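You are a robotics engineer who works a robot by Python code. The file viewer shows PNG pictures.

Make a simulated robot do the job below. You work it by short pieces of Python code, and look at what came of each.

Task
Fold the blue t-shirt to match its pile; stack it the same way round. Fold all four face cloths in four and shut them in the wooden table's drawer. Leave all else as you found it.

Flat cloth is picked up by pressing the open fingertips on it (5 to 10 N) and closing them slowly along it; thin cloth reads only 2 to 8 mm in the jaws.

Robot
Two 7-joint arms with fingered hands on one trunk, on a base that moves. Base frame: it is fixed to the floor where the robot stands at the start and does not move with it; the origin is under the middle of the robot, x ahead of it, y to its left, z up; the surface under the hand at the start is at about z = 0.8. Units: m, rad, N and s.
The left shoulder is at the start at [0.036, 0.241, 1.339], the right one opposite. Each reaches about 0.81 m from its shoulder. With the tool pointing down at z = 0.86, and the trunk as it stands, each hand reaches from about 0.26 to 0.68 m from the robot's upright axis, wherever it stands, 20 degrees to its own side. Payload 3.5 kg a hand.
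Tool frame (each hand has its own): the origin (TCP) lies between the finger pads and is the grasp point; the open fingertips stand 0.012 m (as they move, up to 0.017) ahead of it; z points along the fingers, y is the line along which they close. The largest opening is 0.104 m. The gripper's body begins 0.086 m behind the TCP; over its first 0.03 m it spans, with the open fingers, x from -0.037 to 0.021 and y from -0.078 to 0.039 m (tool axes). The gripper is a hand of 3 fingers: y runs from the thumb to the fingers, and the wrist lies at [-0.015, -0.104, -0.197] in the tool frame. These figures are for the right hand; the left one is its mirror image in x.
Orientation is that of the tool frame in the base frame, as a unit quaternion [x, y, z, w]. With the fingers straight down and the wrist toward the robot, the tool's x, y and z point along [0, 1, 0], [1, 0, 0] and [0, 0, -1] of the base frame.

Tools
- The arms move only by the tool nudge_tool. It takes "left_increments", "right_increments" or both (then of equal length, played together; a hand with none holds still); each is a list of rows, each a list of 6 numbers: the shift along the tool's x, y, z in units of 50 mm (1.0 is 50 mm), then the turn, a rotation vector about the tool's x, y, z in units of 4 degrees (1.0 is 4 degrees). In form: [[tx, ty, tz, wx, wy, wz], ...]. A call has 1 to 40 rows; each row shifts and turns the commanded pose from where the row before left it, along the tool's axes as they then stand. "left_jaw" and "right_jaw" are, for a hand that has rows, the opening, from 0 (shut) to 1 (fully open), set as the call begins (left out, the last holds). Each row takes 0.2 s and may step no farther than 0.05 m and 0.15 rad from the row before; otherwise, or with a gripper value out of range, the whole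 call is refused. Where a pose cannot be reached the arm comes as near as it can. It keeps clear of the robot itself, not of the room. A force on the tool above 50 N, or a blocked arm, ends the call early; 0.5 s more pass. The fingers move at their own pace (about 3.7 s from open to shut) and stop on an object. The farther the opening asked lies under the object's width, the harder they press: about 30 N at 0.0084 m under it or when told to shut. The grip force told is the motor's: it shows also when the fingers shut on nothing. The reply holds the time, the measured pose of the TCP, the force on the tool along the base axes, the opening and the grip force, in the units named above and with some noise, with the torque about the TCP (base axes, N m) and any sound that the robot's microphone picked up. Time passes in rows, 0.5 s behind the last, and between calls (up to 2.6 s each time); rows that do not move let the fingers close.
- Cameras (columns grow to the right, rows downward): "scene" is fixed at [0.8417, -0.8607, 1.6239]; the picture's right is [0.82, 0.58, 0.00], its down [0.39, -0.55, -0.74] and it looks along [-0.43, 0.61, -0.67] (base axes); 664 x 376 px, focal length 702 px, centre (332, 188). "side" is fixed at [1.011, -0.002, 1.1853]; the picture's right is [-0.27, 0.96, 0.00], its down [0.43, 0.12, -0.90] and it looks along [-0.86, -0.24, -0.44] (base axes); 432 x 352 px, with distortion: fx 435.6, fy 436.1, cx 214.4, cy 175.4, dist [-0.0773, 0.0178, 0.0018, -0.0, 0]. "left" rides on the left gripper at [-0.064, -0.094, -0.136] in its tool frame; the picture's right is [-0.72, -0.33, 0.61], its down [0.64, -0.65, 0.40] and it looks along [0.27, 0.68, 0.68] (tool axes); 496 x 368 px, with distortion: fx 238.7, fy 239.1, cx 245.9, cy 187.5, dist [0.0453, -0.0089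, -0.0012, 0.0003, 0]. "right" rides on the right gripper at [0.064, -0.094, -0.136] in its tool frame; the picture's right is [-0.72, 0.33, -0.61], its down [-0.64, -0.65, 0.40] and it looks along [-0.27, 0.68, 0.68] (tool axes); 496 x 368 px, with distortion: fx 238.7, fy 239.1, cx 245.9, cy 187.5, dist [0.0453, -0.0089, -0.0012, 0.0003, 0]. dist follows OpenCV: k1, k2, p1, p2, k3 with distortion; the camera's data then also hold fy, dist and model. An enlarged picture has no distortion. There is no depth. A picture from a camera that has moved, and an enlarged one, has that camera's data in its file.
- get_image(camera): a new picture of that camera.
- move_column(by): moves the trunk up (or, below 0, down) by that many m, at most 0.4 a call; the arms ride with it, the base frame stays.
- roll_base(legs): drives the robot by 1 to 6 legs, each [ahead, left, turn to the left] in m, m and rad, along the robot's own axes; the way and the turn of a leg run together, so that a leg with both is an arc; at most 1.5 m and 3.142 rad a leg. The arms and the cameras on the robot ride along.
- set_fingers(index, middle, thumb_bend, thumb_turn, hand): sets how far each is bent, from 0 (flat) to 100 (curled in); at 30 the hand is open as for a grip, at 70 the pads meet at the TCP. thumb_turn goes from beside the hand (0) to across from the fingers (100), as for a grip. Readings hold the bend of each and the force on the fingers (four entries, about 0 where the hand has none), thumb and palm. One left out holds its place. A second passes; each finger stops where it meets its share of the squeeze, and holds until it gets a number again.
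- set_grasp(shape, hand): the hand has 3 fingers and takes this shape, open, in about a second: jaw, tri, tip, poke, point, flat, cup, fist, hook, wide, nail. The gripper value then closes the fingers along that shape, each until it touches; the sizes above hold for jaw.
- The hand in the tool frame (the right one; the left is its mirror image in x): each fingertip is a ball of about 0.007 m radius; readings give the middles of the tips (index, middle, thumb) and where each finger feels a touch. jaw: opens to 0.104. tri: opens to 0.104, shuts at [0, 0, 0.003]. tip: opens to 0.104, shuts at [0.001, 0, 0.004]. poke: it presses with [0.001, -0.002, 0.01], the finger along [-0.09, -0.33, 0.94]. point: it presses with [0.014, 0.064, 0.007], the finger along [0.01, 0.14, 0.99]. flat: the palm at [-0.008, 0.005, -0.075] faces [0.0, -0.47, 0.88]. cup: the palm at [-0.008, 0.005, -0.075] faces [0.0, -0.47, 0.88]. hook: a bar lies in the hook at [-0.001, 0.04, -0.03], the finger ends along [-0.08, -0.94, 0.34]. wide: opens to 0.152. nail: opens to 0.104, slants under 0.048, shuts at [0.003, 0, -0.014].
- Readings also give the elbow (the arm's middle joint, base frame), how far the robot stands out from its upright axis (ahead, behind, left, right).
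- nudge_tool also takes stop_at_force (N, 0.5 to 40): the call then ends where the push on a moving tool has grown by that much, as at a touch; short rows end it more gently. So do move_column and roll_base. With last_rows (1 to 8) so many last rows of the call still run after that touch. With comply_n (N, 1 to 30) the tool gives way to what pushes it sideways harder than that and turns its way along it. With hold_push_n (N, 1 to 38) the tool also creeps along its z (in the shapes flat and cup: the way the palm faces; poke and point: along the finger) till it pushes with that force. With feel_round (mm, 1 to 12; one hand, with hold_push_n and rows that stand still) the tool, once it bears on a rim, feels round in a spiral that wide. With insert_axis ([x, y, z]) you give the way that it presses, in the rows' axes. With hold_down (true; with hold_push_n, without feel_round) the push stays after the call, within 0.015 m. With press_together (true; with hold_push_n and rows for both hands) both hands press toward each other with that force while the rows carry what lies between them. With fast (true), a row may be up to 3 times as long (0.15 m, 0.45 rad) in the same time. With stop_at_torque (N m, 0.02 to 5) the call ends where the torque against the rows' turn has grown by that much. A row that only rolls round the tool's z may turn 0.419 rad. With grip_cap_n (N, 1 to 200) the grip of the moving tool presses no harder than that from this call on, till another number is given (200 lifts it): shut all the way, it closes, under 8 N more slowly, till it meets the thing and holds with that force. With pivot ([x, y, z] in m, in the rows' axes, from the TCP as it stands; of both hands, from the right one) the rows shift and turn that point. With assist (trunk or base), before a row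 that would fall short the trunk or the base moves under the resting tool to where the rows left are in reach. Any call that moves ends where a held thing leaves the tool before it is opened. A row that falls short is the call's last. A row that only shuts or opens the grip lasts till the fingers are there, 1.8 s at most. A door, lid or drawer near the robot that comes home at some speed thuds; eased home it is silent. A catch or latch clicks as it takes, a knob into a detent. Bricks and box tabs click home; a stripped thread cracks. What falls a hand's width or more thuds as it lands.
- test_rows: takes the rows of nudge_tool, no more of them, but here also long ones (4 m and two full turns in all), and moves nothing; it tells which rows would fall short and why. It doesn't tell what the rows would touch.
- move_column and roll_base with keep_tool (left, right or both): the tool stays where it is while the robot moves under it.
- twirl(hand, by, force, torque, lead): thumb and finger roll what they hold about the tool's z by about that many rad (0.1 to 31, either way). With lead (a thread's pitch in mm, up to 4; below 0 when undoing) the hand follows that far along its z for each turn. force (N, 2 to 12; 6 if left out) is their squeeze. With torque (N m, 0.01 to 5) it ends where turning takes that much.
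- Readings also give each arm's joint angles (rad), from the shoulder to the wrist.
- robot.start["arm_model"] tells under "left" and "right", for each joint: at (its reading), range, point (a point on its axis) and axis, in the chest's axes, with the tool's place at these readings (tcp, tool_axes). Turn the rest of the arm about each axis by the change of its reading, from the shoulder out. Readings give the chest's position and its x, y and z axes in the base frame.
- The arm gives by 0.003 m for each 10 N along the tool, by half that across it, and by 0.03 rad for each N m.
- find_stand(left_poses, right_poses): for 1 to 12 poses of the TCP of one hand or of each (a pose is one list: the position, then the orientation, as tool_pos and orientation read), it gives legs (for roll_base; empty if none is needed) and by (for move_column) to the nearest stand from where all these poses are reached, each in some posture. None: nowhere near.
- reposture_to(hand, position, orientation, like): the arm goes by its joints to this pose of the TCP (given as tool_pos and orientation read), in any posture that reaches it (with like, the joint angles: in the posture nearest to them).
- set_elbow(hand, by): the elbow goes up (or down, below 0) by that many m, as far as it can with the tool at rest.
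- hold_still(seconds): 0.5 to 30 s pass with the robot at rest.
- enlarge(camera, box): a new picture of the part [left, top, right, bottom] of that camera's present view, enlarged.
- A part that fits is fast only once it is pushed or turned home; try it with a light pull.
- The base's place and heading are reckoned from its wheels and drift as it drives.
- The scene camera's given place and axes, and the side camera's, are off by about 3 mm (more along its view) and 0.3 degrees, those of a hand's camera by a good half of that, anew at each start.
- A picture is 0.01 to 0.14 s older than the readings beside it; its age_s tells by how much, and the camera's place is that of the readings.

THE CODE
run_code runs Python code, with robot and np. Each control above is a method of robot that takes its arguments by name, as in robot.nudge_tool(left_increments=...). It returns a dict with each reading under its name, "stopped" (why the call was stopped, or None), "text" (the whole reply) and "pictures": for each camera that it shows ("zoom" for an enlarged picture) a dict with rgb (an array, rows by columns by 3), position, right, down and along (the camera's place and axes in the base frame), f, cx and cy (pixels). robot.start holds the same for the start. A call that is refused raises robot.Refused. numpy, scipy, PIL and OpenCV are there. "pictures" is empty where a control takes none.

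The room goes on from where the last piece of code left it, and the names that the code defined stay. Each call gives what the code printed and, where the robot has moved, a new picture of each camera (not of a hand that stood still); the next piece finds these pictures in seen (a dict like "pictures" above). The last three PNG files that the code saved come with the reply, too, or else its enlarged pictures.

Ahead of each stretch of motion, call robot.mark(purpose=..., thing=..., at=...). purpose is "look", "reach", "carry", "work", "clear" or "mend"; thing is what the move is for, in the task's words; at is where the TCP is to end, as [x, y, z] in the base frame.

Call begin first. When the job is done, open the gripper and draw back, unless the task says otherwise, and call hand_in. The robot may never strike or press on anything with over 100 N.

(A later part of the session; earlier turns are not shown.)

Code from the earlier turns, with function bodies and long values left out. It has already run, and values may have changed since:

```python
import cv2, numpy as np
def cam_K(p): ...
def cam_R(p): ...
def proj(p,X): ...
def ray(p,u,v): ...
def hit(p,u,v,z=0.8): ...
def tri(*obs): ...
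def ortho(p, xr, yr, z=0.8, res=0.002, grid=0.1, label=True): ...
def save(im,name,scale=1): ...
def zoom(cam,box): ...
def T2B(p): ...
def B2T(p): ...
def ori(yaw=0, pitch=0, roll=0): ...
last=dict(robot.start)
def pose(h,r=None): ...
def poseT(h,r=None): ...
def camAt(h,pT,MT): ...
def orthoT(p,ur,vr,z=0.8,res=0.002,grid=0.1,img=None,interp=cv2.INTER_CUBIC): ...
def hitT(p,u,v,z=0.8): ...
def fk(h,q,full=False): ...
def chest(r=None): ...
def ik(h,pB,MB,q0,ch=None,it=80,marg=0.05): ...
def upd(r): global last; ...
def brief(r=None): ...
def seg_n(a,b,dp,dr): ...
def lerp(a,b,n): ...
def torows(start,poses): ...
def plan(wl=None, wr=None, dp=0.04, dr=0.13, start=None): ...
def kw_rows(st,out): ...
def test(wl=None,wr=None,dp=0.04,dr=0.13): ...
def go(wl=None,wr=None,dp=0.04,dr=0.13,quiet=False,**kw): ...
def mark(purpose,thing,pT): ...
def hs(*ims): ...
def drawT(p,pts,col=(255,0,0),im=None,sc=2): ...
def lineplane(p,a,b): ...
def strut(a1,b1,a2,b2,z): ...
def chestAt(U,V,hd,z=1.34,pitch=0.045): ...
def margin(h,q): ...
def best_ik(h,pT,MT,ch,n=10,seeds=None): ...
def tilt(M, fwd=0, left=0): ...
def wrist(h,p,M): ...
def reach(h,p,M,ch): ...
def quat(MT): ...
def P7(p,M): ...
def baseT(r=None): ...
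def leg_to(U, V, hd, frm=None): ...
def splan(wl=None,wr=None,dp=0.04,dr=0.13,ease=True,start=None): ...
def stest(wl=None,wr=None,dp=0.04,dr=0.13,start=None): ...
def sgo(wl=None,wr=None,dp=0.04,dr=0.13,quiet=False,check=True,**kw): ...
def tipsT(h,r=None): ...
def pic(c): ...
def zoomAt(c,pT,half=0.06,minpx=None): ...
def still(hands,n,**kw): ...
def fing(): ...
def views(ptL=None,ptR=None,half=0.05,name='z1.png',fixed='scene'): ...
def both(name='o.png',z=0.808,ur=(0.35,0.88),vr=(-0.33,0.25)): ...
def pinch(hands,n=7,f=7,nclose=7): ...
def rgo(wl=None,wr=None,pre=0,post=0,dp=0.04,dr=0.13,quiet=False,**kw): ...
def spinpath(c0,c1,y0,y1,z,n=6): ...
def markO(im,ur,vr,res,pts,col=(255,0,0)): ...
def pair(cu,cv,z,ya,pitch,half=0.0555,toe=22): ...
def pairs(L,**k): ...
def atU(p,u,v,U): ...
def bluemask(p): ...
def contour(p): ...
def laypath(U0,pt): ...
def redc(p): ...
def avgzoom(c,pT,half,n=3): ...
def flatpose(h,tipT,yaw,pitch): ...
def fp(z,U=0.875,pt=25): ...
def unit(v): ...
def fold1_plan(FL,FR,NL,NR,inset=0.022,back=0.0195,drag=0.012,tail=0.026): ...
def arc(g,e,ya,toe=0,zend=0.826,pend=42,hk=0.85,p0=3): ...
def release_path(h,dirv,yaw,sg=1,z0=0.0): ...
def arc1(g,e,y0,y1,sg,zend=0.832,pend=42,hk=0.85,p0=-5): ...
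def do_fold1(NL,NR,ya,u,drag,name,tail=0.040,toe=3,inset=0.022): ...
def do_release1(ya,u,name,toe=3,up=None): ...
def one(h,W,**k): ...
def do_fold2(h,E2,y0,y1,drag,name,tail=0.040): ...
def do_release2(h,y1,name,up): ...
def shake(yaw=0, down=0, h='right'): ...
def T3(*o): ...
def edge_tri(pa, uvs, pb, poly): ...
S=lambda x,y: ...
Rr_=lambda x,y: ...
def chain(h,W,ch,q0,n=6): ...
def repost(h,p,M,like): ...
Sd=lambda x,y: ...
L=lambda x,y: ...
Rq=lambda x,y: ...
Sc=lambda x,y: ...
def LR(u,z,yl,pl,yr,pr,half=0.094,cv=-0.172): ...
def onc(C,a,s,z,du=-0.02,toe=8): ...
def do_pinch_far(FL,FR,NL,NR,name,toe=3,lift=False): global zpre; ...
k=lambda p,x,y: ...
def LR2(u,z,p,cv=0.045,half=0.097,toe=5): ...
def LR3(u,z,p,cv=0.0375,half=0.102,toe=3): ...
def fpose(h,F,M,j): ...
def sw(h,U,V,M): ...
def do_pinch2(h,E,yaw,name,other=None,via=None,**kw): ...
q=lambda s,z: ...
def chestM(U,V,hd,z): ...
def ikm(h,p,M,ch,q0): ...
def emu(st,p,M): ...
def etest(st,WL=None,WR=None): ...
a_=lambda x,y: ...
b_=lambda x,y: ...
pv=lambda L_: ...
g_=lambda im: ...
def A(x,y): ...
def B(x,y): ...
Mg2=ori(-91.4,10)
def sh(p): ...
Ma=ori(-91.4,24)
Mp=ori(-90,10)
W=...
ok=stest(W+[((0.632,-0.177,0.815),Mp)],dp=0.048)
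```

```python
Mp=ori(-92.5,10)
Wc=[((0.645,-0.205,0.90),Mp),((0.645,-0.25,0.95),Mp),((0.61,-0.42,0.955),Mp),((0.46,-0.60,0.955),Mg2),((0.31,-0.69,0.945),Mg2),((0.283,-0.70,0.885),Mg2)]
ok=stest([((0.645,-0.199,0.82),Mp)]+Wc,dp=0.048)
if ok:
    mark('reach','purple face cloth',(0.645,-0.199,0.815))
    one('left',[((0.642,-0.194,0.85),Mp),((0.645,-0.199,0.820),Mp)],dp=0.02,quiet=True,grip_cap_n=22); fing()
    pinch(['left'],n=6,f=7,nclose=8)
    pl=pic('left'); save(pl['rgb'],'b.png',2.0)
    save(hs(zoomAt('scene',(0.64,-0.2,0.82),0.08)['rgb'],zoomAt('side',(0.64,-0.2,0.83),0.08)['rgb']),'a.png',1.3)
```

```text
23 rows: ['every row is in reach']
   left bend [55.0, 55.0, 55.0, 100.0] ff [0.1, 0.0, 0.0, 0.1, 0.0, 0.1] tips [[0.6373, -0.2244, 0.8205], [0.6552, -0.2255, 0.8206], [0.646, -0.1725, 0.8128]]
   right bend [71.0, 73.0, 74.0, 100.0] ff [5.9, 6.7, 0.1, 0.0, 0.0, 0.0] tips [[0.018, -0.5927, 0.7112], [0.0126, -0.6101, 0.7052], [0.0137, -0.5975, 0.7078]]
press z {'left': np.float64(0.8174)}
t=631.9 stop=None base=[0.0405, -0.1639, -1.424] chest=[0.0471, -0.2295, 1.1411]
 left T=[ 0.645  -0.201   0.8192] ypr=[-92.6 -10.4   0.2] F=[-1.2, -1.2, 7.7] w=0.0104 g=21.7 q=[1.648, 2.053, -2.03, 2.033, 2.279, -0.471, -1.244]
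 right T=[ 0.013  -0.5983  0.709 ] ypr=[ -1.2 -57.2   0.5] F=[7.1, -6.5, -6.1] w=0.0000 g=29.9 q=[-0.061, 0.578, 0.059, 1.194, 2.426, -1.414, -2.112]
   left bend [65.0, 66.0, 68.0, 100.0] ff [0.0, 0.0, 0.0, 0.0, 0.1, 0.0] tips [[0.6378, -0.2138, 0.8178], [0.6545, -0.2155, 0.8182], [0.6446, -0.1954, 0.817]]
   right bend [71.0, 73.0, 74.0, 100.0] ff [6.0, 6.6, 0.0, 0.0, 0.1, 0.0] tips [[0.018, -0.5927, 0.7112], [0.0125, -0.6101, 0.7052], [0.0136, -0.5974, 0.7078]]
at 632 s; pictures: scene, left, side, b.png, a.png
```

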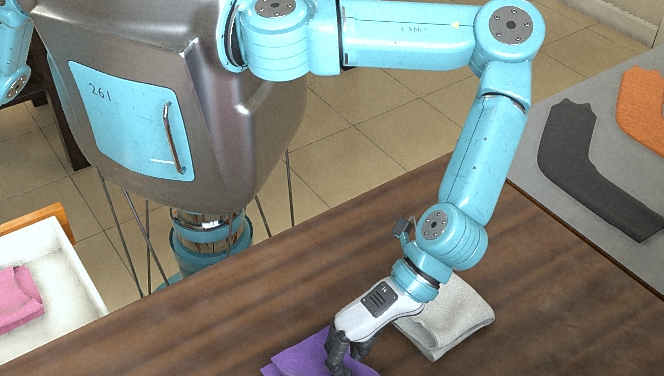

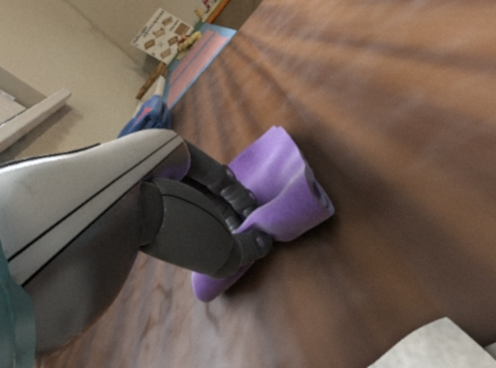

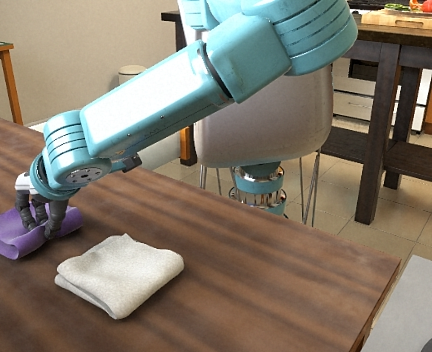

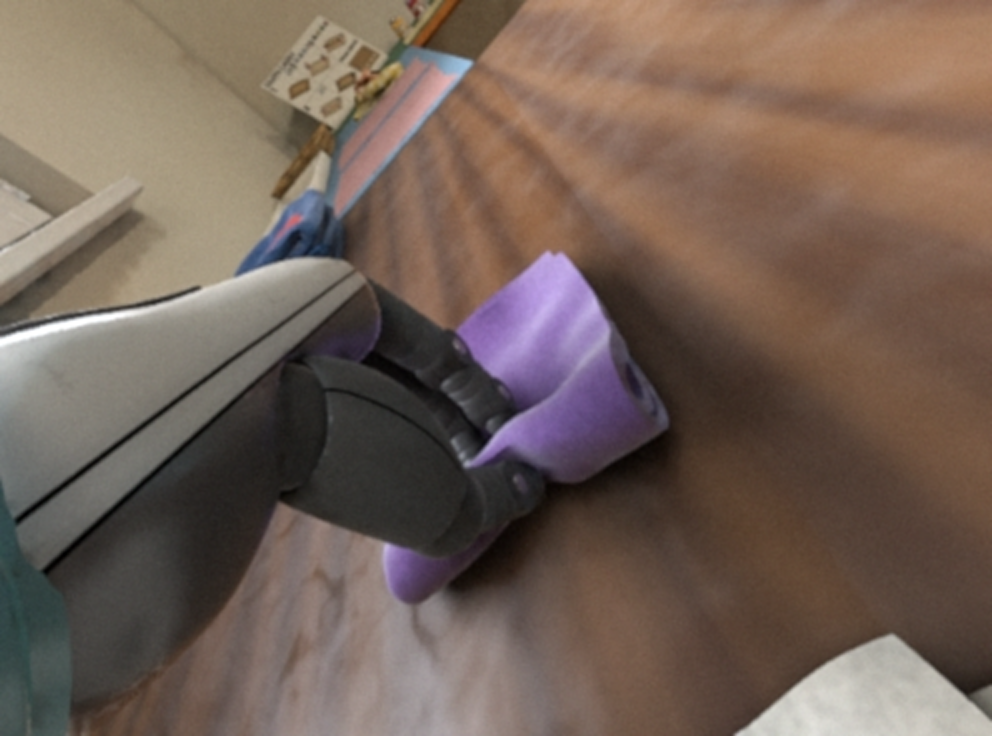

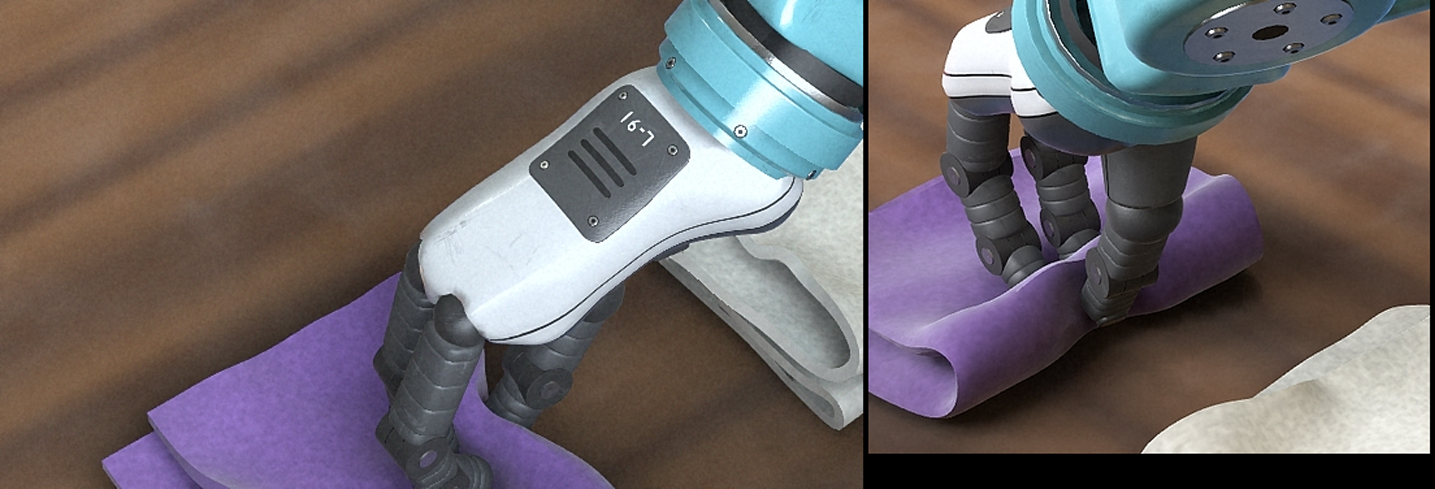

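```python
mark('carry','purple face cloth',(0.29,-0.645,0.71))
one('left',[((0.645,-0.203,0.85),Mp),((0.645,-0.21,0.895),Mp)],dp=0.015,quiet=True); fing()
pa=pic('left'); za=zoomAt('side',(0.64,-0.22,0.85),0.09)
held=last['left_gripper_width']>0.003 and max(last['left_bend'][:3])<=71
print(held,last['left_gripper_width'])
if held:
    one('left',[((0.645,-0.25,0.95),Mp),((0.61,-0.42,0.96),Mp),((0.46,-0.60,0.96),Mg2),((0.31,-0.685,0.95),Mg2),((0.283,-0.695,0.89),Mg2)],dp=0.032)
    fing(); print('elbow',B2T(np.array(last['left_elbow'])))
z2=zoomAt('side',(0.29,-0.68,0.8),0.13); pl=pic('left')
save(hs(z2['rgb'],za['rgb']),'a.png',1.7); save(pl['rgb'],'b.png',2.4)
```

```text
left bend [65.0, 67.0, 69.0, 100.0] ff [0.0, 0.0, 0.1, 0.0, 0.0, 0.0] tips [[0.6391, -0.2217, 0.8898], [0.6565, -0.2225, 0.8905], [0.645, -0.2036, 0.8893]]
   right bend [71.0, 73.0, 74.0, 100.0] ff [5.8, 6.4, 0.0, 0.0, 0.0, 0.0] tips [[0.018, -0.5927, 0.7112], [0.0126, -0.6101, 0.7052], [0.0137, -0.5975, 0.7078]]
True 0.008
t=639.2 stop=None base=[0.0405, -0.1639, -1.424] chest=[0.0476, -0.2295, 1.1414]
 left T=[ 0.2825 -0.6941  0.8872] ypr=[-91.7 -10.1   0.3] F=[0.1, 0.8, -0.6] w=0.0080 g=22.2 q=[1.417, 0.115, -1.384, 1.497, 0.597, -1.129, 0.908]
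 right T=[ 0.013  -0.5983  0.7089] ypr=[ -1.  -57.2   0.4] F=[6.4, -6.3, -6.6] w=0.0000 g=29.9 q=[-0.061, 0.578, 0.058, 1.19, 2.426, -1.415, -2.114]
   left bend [65.0, 67.0, 69.0, 100.0] ff [0.0, 0.0, 0.1, 0.0, 0.0, 0.0] tips [[0.2771, -0.7068, 0.8853], [0.2946, -0.7072, 0.8861], [0.2827, -0.6885, 0.8847]]
   right bend [71.0, 73.0, 74.0, 100.0] ff [5.2, 6.6, 0.1, 0.1, 0.1, 0.0] tips [[0.0191, -0.5937, 0.7122], [0.0126, -0.6101, 0.7051], [0.0136, -0.5974, 0.7077]]
elbow [ 0.48752541 -0.34869468  1.042     ]
at 640 s; pictures: scene, left, side, a.png, b.png
```

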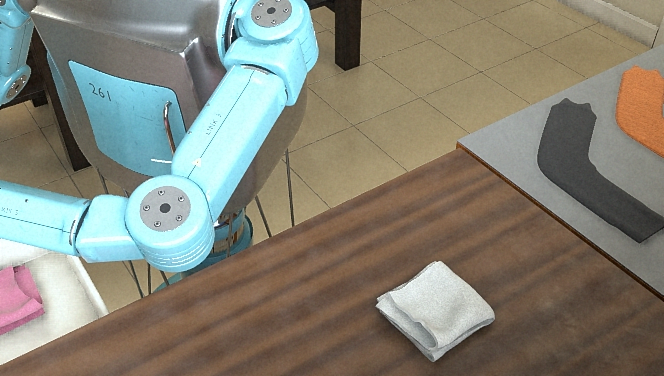

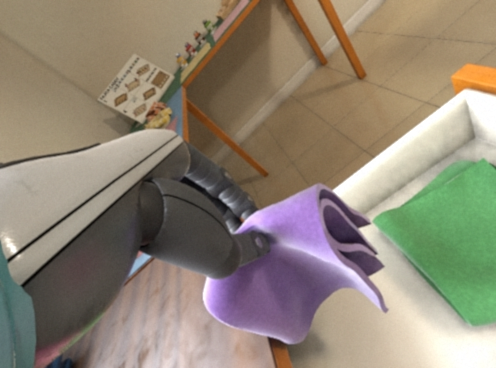

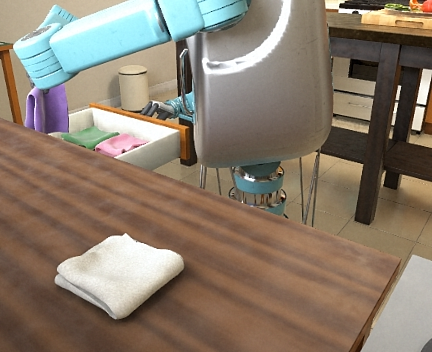

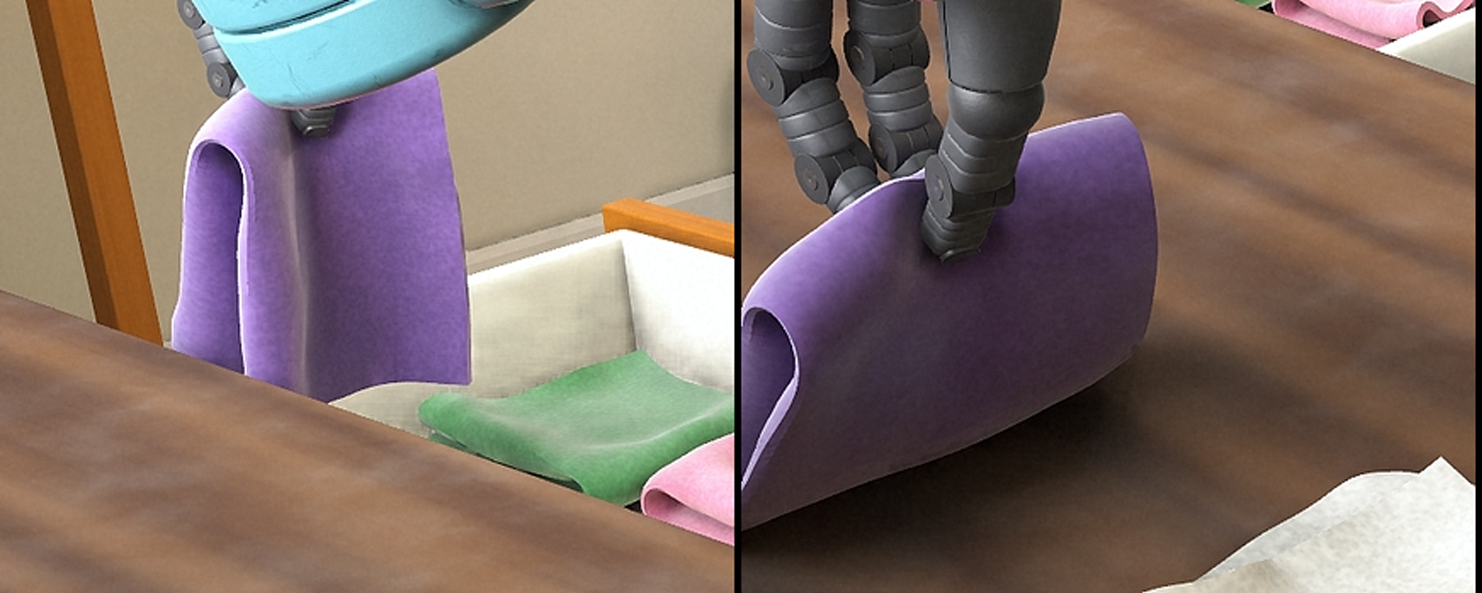

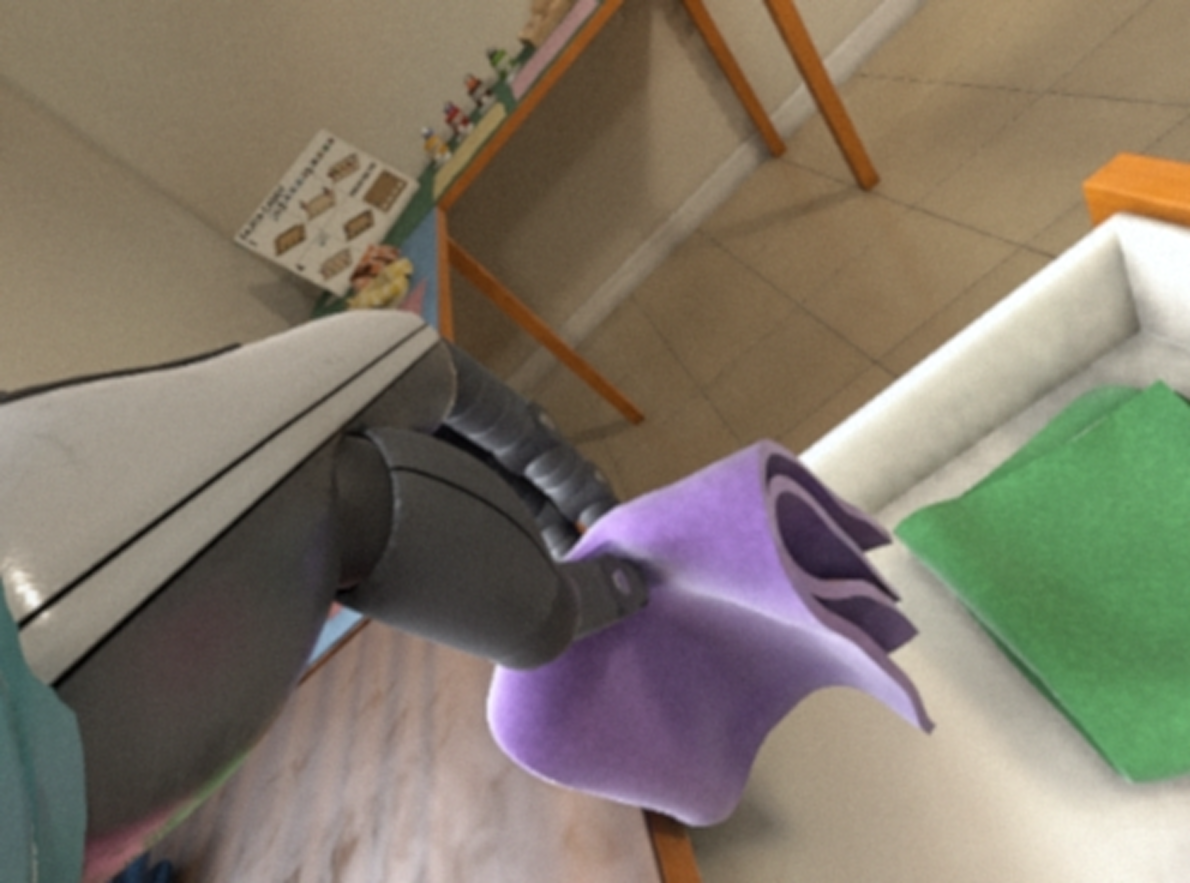

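```python
zs=sh(z2)
print('near -U outer',T3((zs,468/1.7,383/1.7),(pl,930/2.4,728/2.4)))
Wp=[((0.284,-0.705,0.858),ori(-91.4,14)),((0.286,-0.742,0.837),ori(-91.4,22)),((0.288,-0.770,0.816),Ma),((0.290,-0.732,0.802),Ma),((0.291,-0.692,0.784),ori(-91.4,20)),((0.292,-0.660,0.752),ori(-91.4,14))]
if stest(Wp+[((0.293,-0.638,0.71),ori(-91.4,8))],dp=0.016):
    one('left',Wp,dp=0.016)
    fing(); print('elbow',B2T(np.array(last['left_elbow'])))
z2=zoomAt('side',(0.35,-0.5,0.85),0.2); pl=pic('left')
save(z2['rgb'],'a.png',2); save(pl['rgb'],'b.png',2.4)
```

```text
near -U outer (array([ 0.2493, -0.6555,  0.7623]), 0.0032)
21 rows: ['every row is in reach']
t=645.6 stop=None base=[0.0405, -0.1639, -1.424] chest=[0.0476, -0.2296, 1.1413]
 left T=[ 0.2923 -0.66    0.7522] ypr=[-91.3 -13.9  -0.2] F=[-0.3, 0.7, -0.9] w=0.0078 g=22.3 q=[1.114, 0.199, -1.464, 1.485, 0.206, -0.902, 1.049]
 right T=[ 0.0129 -0.5986  0.709 ] ypr=[ -1.1 -57.2   0.4] F=[6.1, -6.7, -6.9] w=0.0000 g=30.0 q=[-0.061, 0.578, 0.058, 1.19, 2.426, -1.415, -2.112]
   left bend [65.0, 67.0, 69.0, 100.0] ff [0.1, 0.0, 0.1, 0.1, 0.0, 0.0] tips [[0.2869, -0.6728, 0.7512], [0.3044, -0.6732, 0.7519], [0.2924, -0.6547, 0.7493]]
   right bend [71.0, 73.0, 74.0, 100.0] ff [4.9, 6.1, 0.0, 0.1, 0.1, 0.0] tips [[0.0186, -0.5922, 0.7131], [0.0123, -0.6083, 0.7053], [0.0136, -0.5977, 0.7078]]
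elbow [ 0.4882771  -0.29837137  0.959     ]
at 646 s; pictures: scene, left, side, a.png, b.png
```

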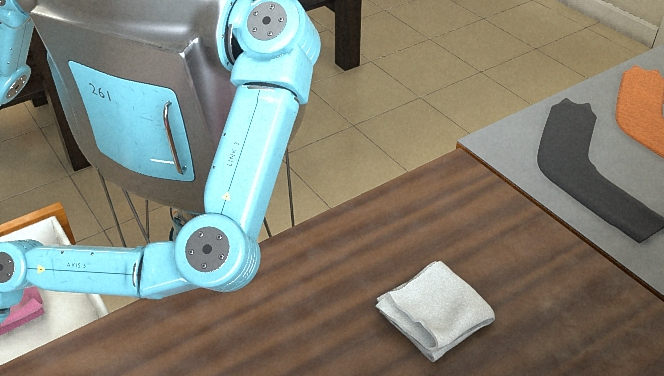

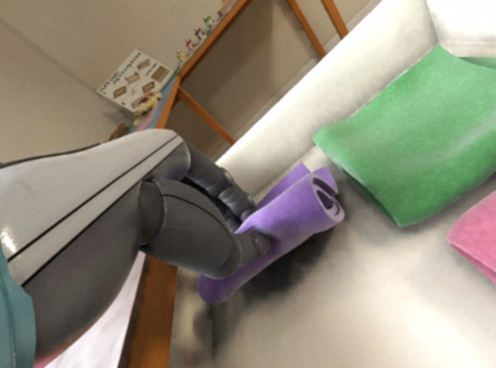

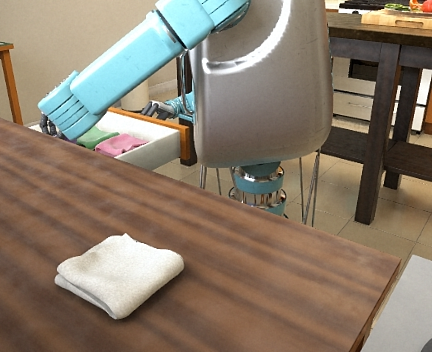

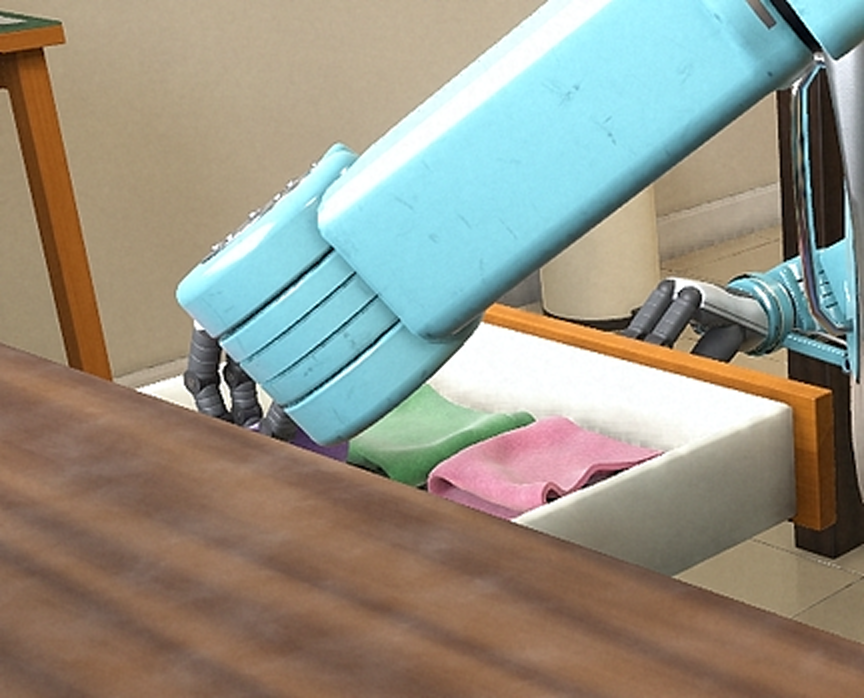

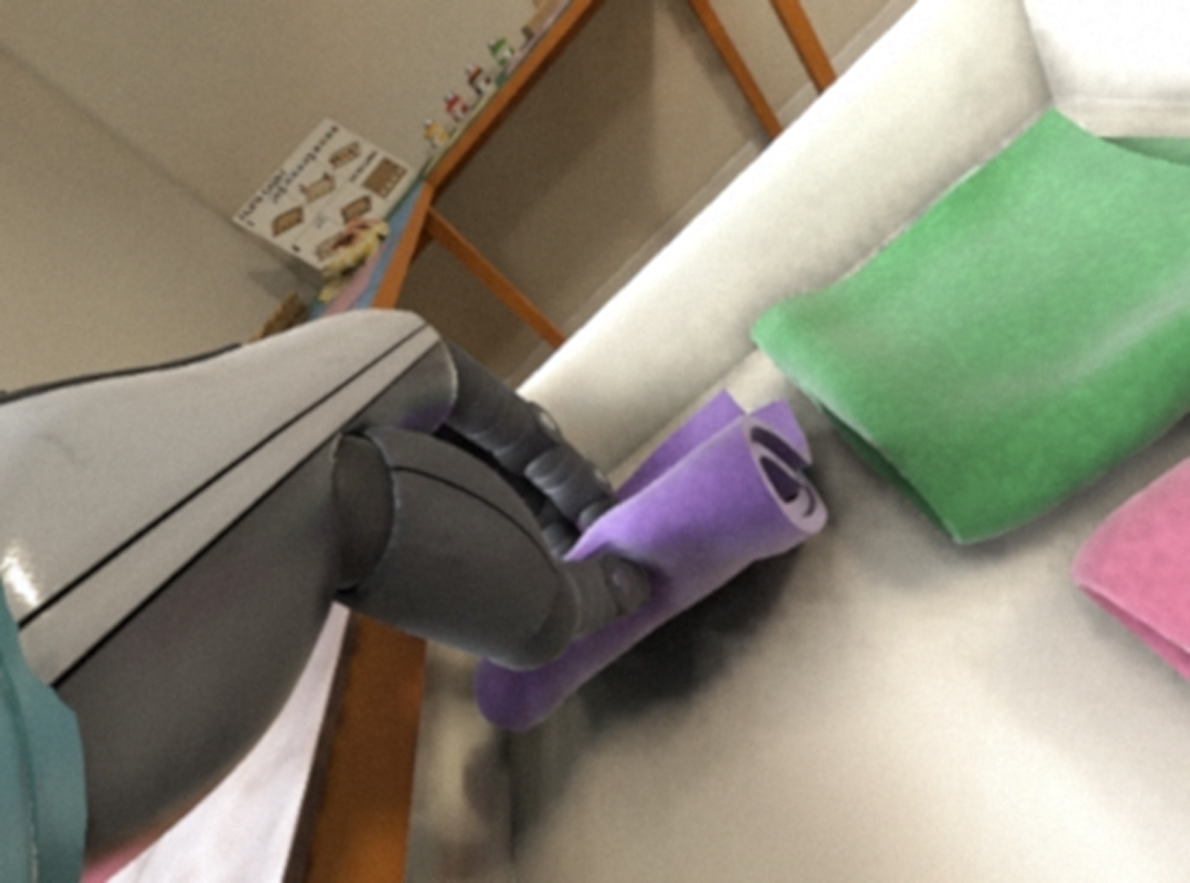

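```python
z=zoom('left',(235,140,365,240)); save(z['rgb'],'a.png',2)
for nm,(x,y) in dict(top=(724,390),second=(785,400),low=(806,460)).items(): print(nm,[hitT(pl,x/2.4,y/2.4,zz).round(3).tolist() for zz in (0.688,0.70,0.71)])
```

```text
top [[0.235, -0.781, 0.688], [0.235, -0.764, 0.7], [0.235, -0.749, 0.71]]
second [[0.218, -0.744, 0.688], [0.219, -0.729, 0.7], [0.22, -0.717, 0.71]]
low [[0.229, -0.707, 0.688], [0.229, -0.695, 0.7], [0.23, -0.685, 0.71]]
at 646 s; pictures: a.png
```

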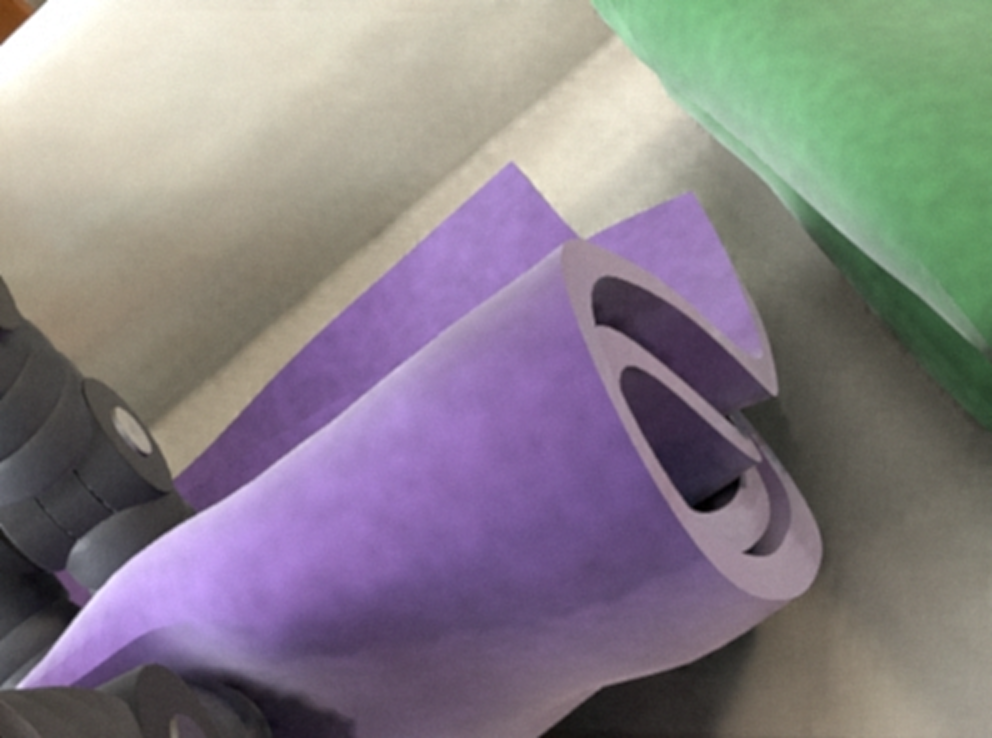

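```python
plA=pl; zA=z
one('left',[((0.293,-0.652,0.730),ori(-91.4,10)),((0.293,-0.650,0.712),ori(-91.4,6))],dp=0.012,stop_at_force=5)
fing(); print('elbow',B2T(np.array(last['left_elbow'])))
pl=pic('left'); z=zoom('left',(235,120,395,240)); save(z['rgb'],'a.png',2); save(pl['rgb'],'b.png',2.4)
```

```text
t=648.1 stop=stopped in row 5 (left hand): the force on the tool changed by as much as was asked; the commanded pose now lies on the row's line, as far along as the tool got base=[0.0405, -0.1638, -1.424] chest=[0.0474, -0.229, 1.1416]
 left T=[ 0.293  -0.6505  0.7161] ypr=[-91.6  -6.8   0.3] F=[0.3, 1.1, 0.1] w=0.0076 g=22.5 q=[1.124, 0.154, -1.51, 1.363, 0.337, -0.888, 0.984]
 right T=[ 0.0136 -0.5989  0.7083] ypr=[ -0.9 -57.3   0.1] F=[2.1, -5.1, -1.9] w=0.0000 g=30.0 q=[-0.054, 0.574, 0.056, 1.182, 2.424, -1.417, -2.117]
   left bend [66.0, 68.0, 69.0, 100.0] ff [0.0, 0.0, 0.1, 0.0, 0.0, 0.0] tips [[0.2872, -0.6625, 0.7135], [0.3034, -0.6618, 0.7142], [0.294, -0.6437, 0.7135]]
   right bend [71.0, 73.0, 74.0, 100.0] ff [3.7, 4.8, 0.0, 0.0, 0.0, 0.1] tips [[0.0193, -0.5925, 0.7124], [0.013, -0.6086, 0.7047], [0.0142, -0.598, 0.7071]]
elbow [ 0.47650442 -0.30693899  0.961     ]
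at 648 s; pictures: scene, left, side, a.png, b.png
```

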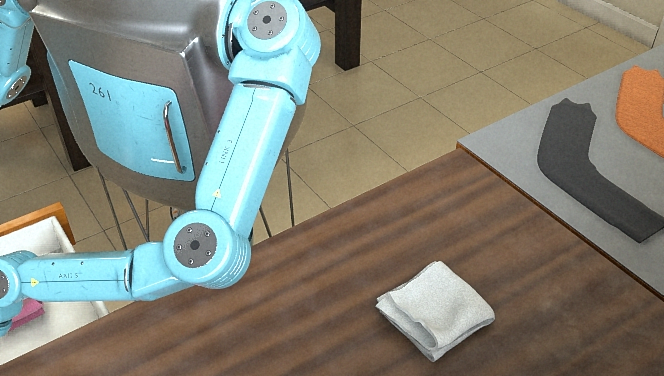

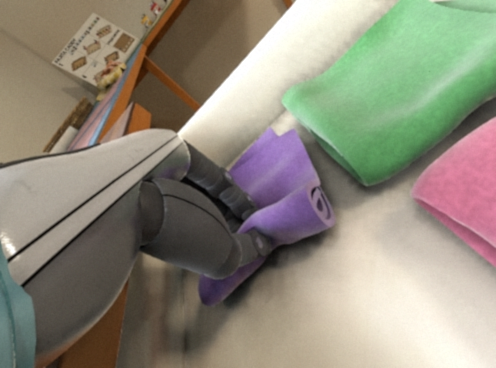

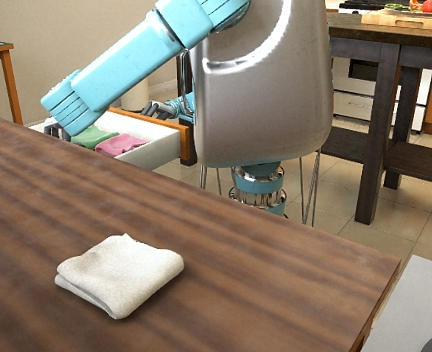

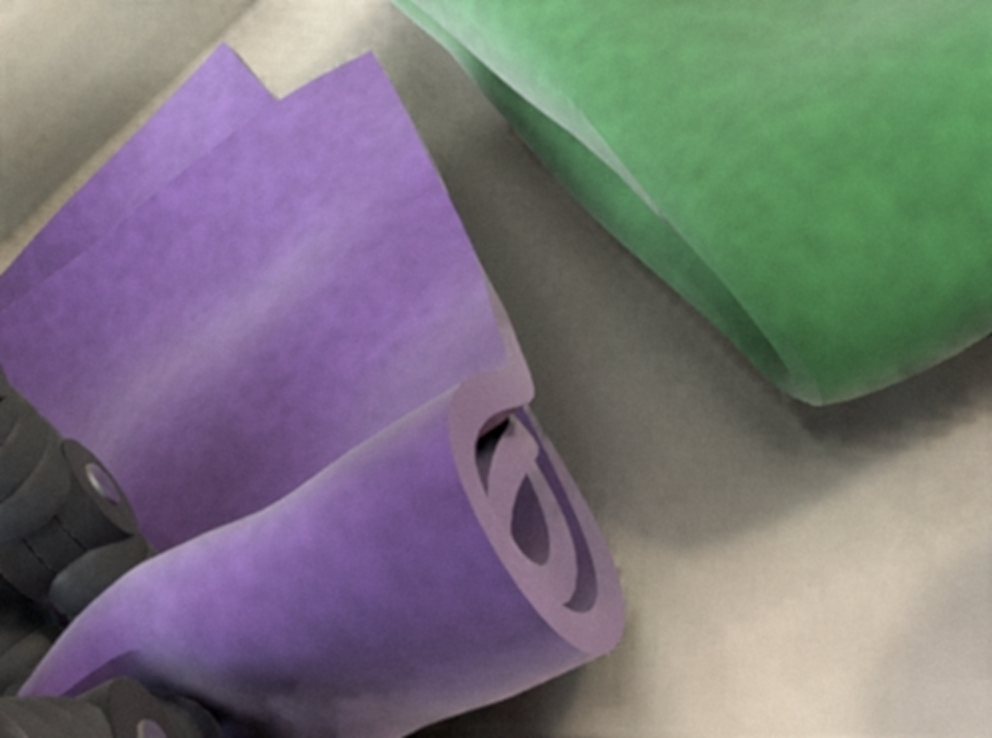

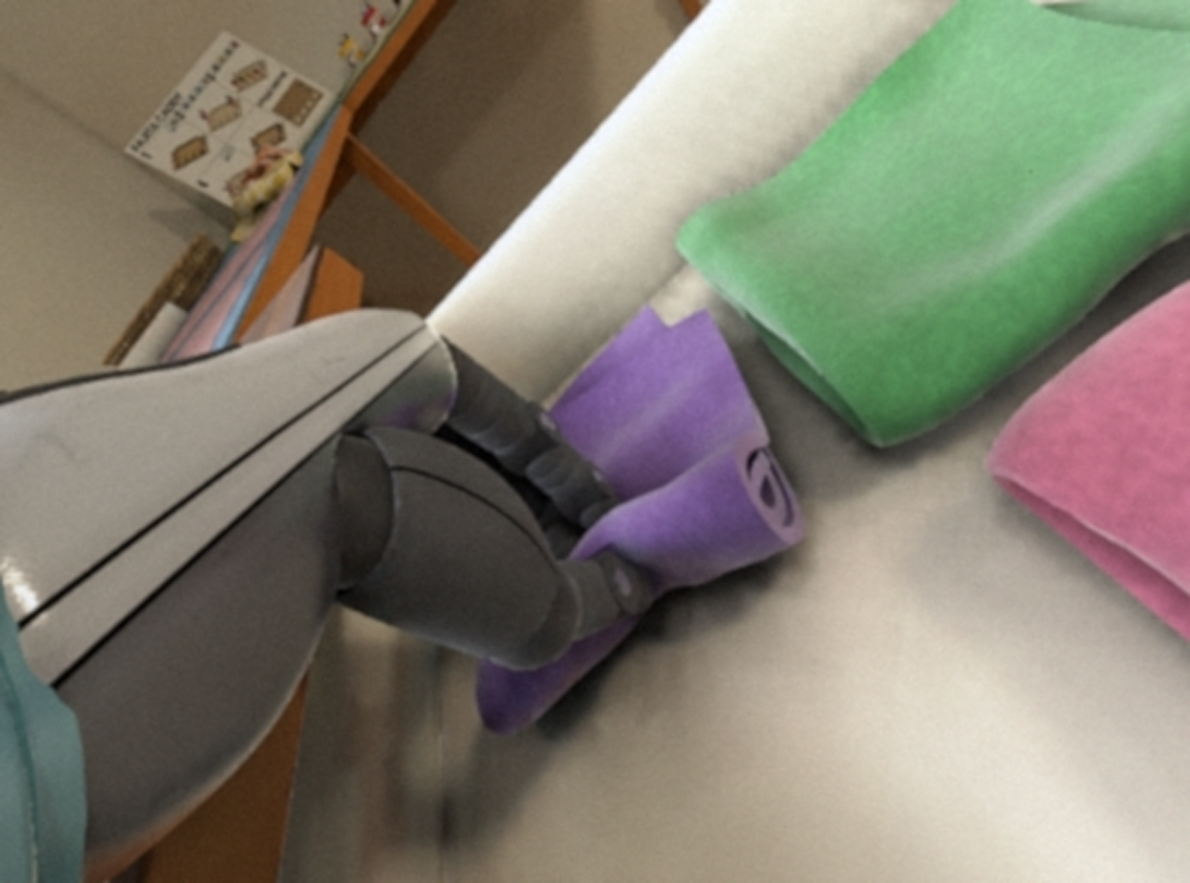

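```python
print('far corner',T3((zA,510/2,160/2),(z,225/2,42/2)))
print('top corner',T3((zA,690/2,195/2),(z,372/2,52/2)))
for nm,(x,y) in dict(far=(225,42),top=(372,52),rolltop=(460,390),rollnear=(620,620)).items(): print(nm,[hitT(z,x/2,y/2,zz).round(3).tolist() for zz in (0.69,0.70,0.71,0.72)])
save(orthoT(pl,(0.16,0.44),(-0.84,-0.56),z=0.70,res=0.0004,grid=0.02),'c.png')
```

```text
far corner (array([ 0.2342, -0.7416,  0.7163]), 0.0)
top corner (array([ 0.2213, -0.6999,  0.7251]), 0.0002)
far [[0.235, -0.785, 0.69], [0.235, -0.769, 0.7], [0.234, -0.752, 0.71], [0.234, -0.735, 0.72]]
top [[0.218, -0.75, 0.69], [0.219, -0.735, 0.7], [0.22, -0.721, 0.71], [0.221, -0.707, 0.72]]
rolltop [[0.242, -0.678, 0.69], [0.241, -0.669, 0.7], [0.241, -0.66, 0.71], [0.24, -0.65, 0.72]]
rollnear [[0.245, -0.636, 0.69], [0.244, -0.629, 0.7], [0.243, -0.623, 0.71], [0.242, -0.616, 0.72]]
at 648 s; pictures: c.png
```

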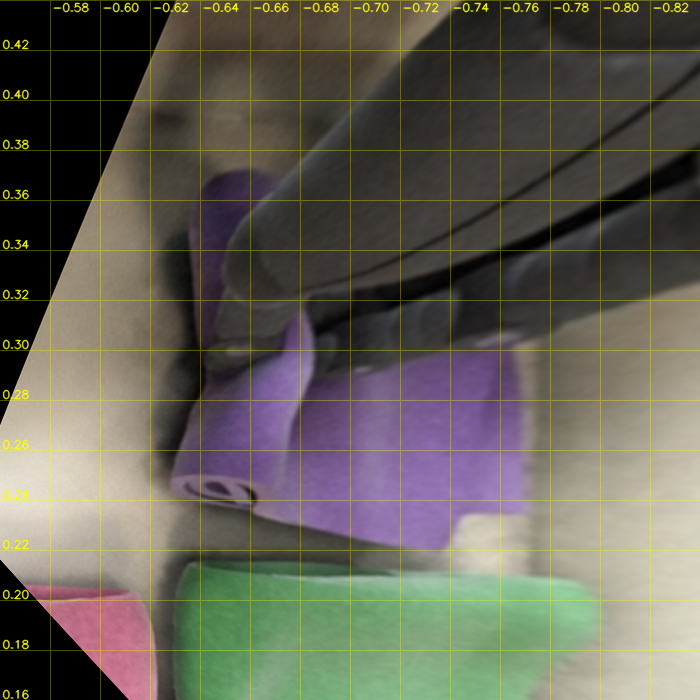

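```python
mark('clear','purple face cloth',(0.29,-0.62,0.84))
still(['left'],4,left_jaw=0.27); fing()
p,Mc=poseT('left')
one('left',[(p+[-0.002,0.002,0.04],ori(-91.4,4)),((0.288,-0.625,0.84),ori(-91,0))],dp=0.03,quiet=True)
pl0=pic('left')
save(pl0['rgb'],'b.png',2.4)
save(orthoT(pl0,(0.0,0.44),(-0.84,-0.40),z=0.705,res=0.000625,grid=0.04),'c.png')
z=zoom('left',(215,120,395,255)); save(z['rgb'],'a.png',2)
```

```text
left bend [59.0, 59.0, 59.0, 100.0] ff [0.0, 0.0, 0.0, 0.1, 0.0, 0.0] tips [[0.2857, -0.671, 0.7148], [0.3036, -0.6723, 0.715], [0.2938, -0.629, 0.711]]
   right bend [71.0, 73.0, 75.0, 100.0] ff [5.4, 5.0, 0.0, 0.0, 0.0, 0.1] tips [[0.0194, -0.5901, 0.7107], [0.0132, -0.6092, 0.7038], [0.0147, -0.5986, 0.7078]]
at 652 s; pictures: scene, left, side, b.png, c.png, a.png
```

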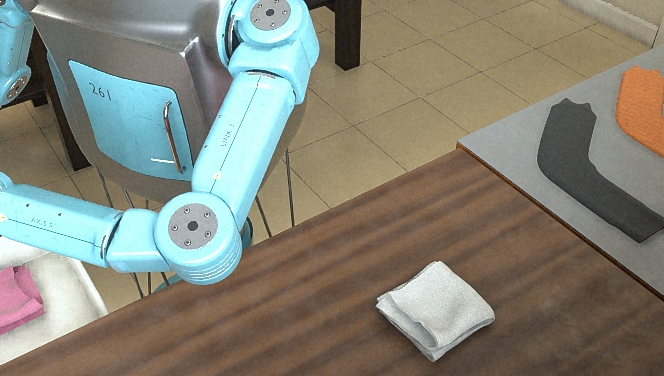

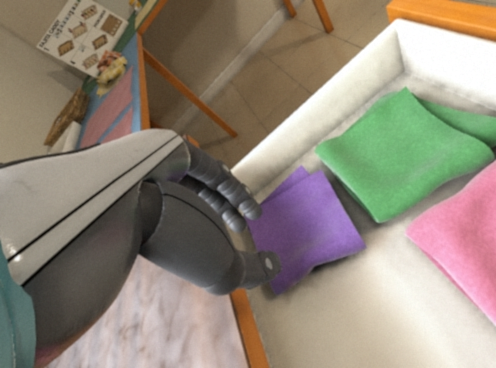

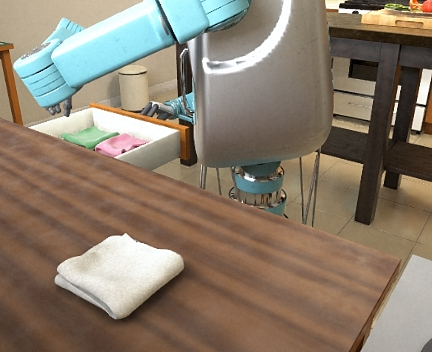

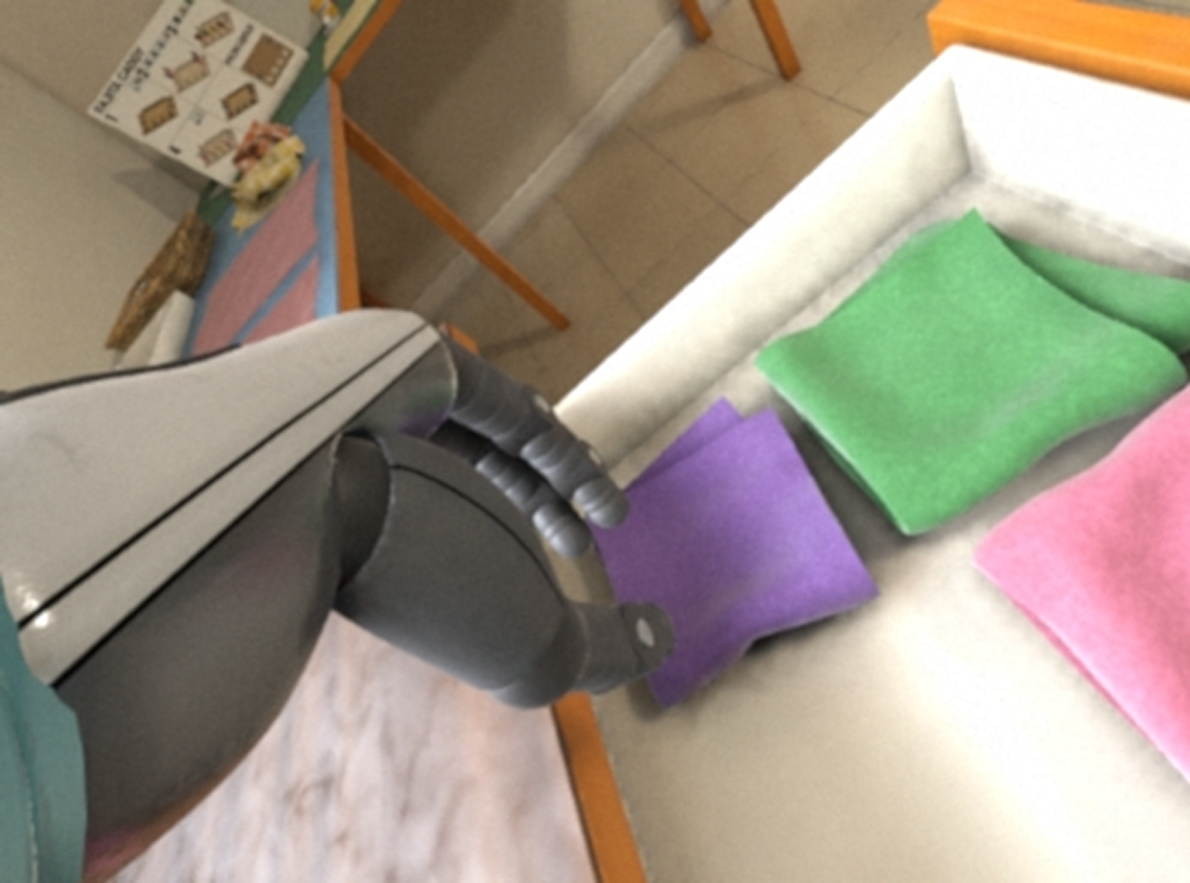

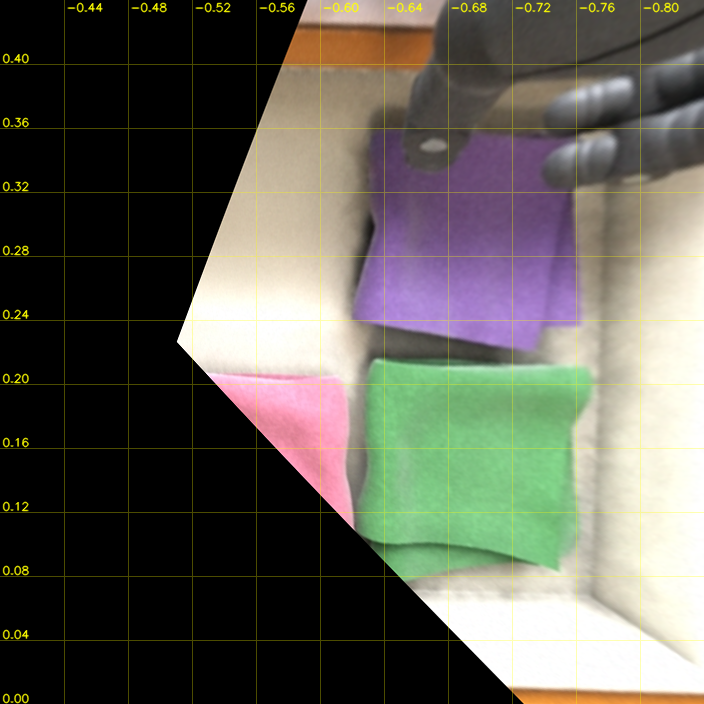

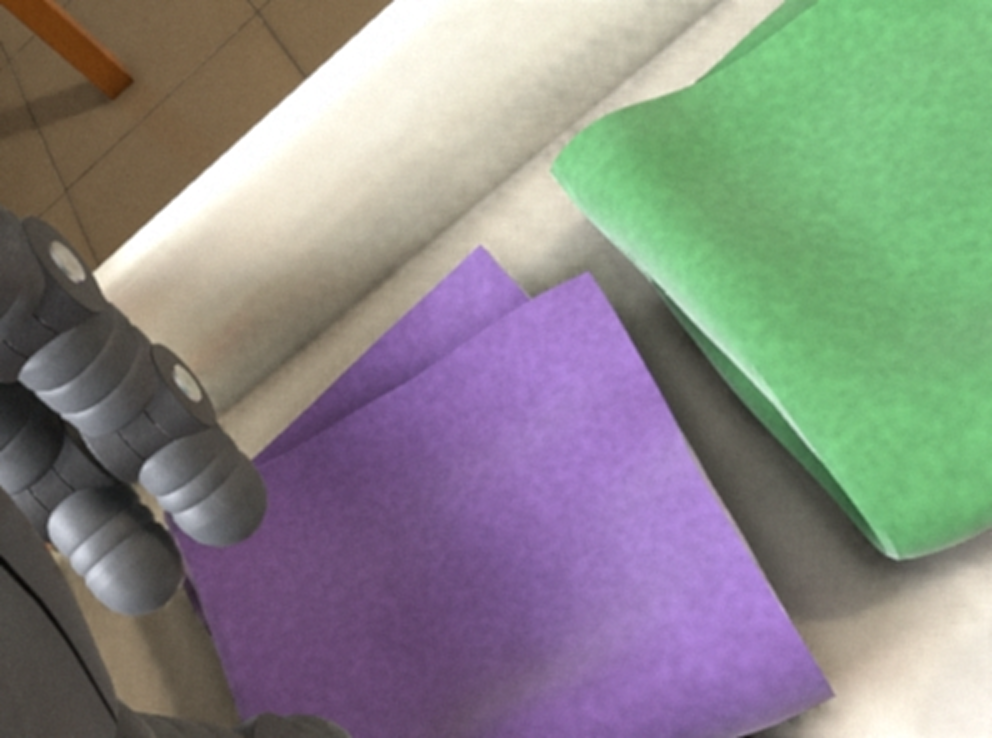

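```python
for yaw in (-90,):
    Mb=ori(yaw,10)
    W=[((0.35,-0.59,0.895),ori(-90,2)),((0.53,-0.47,0.905),ori(-90,4)),((0.645,-0.27,0.905),ori(-90,6)),((0.65,-0.08,0.90),ori(yaw,8)),((0.642,0.008,0.875),Mb)]
    stest(W+[((0.64,0.0,0.815),Mb)],dp=0.048)
print(robot.start['arm_model']['left'])
both('a.png',z=0.815,ur=(0.5,0.8),vr=(-0.18,0.12))
```

```text
24 rows: ['every row is in reach']
{'at': [0.23876, -0.0672, -0.9437, 2.01446, -0.40823, -1.77099, 0.79552], 'range': [[-1.15192, 2.96706], [-0.40143, 2.56563], [-2.56563, 2.56563], [0.03491, 2.51327], [-2.86234, 2.86234], [-2.00713, 2.00713], [-3.00197, 3.00197]], 'point': [[0.02, 0.1735, 0.0], [0.02, 0.2405, 0.0], [0.0413, 0.2344, -0.0877], [0.1072, 0.197, -0.2869], [0.156, 0.1229, -0.2572], [0.2321, -0.0098, -0.1456], [0.2671, -0.0097, -0.188]], 'axis': [[0.0, -1.0, 0.0], [0.9716, 0.0, 0.2365], [-0.236, 0.0672, 0.9694], [-0.7961, -0.5855, -0.1532], [-0.402, 0.7009, -0.5892], [-0.551, -0.6991, -0.4556], [-0.6367, -0.0007, 0.7711]], 'slides': [False, False, False, False, False, False, False], 'tcp': [0.3452, -0.0247, -0.3381], 'tool_axes': [[0.0004, 1.0, 0.0013], [0.999, -0.0005, 0.0444], [0.0444, 0.0013, -0.999]]}
at 652 s; pictures: scene, side, a.png
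```

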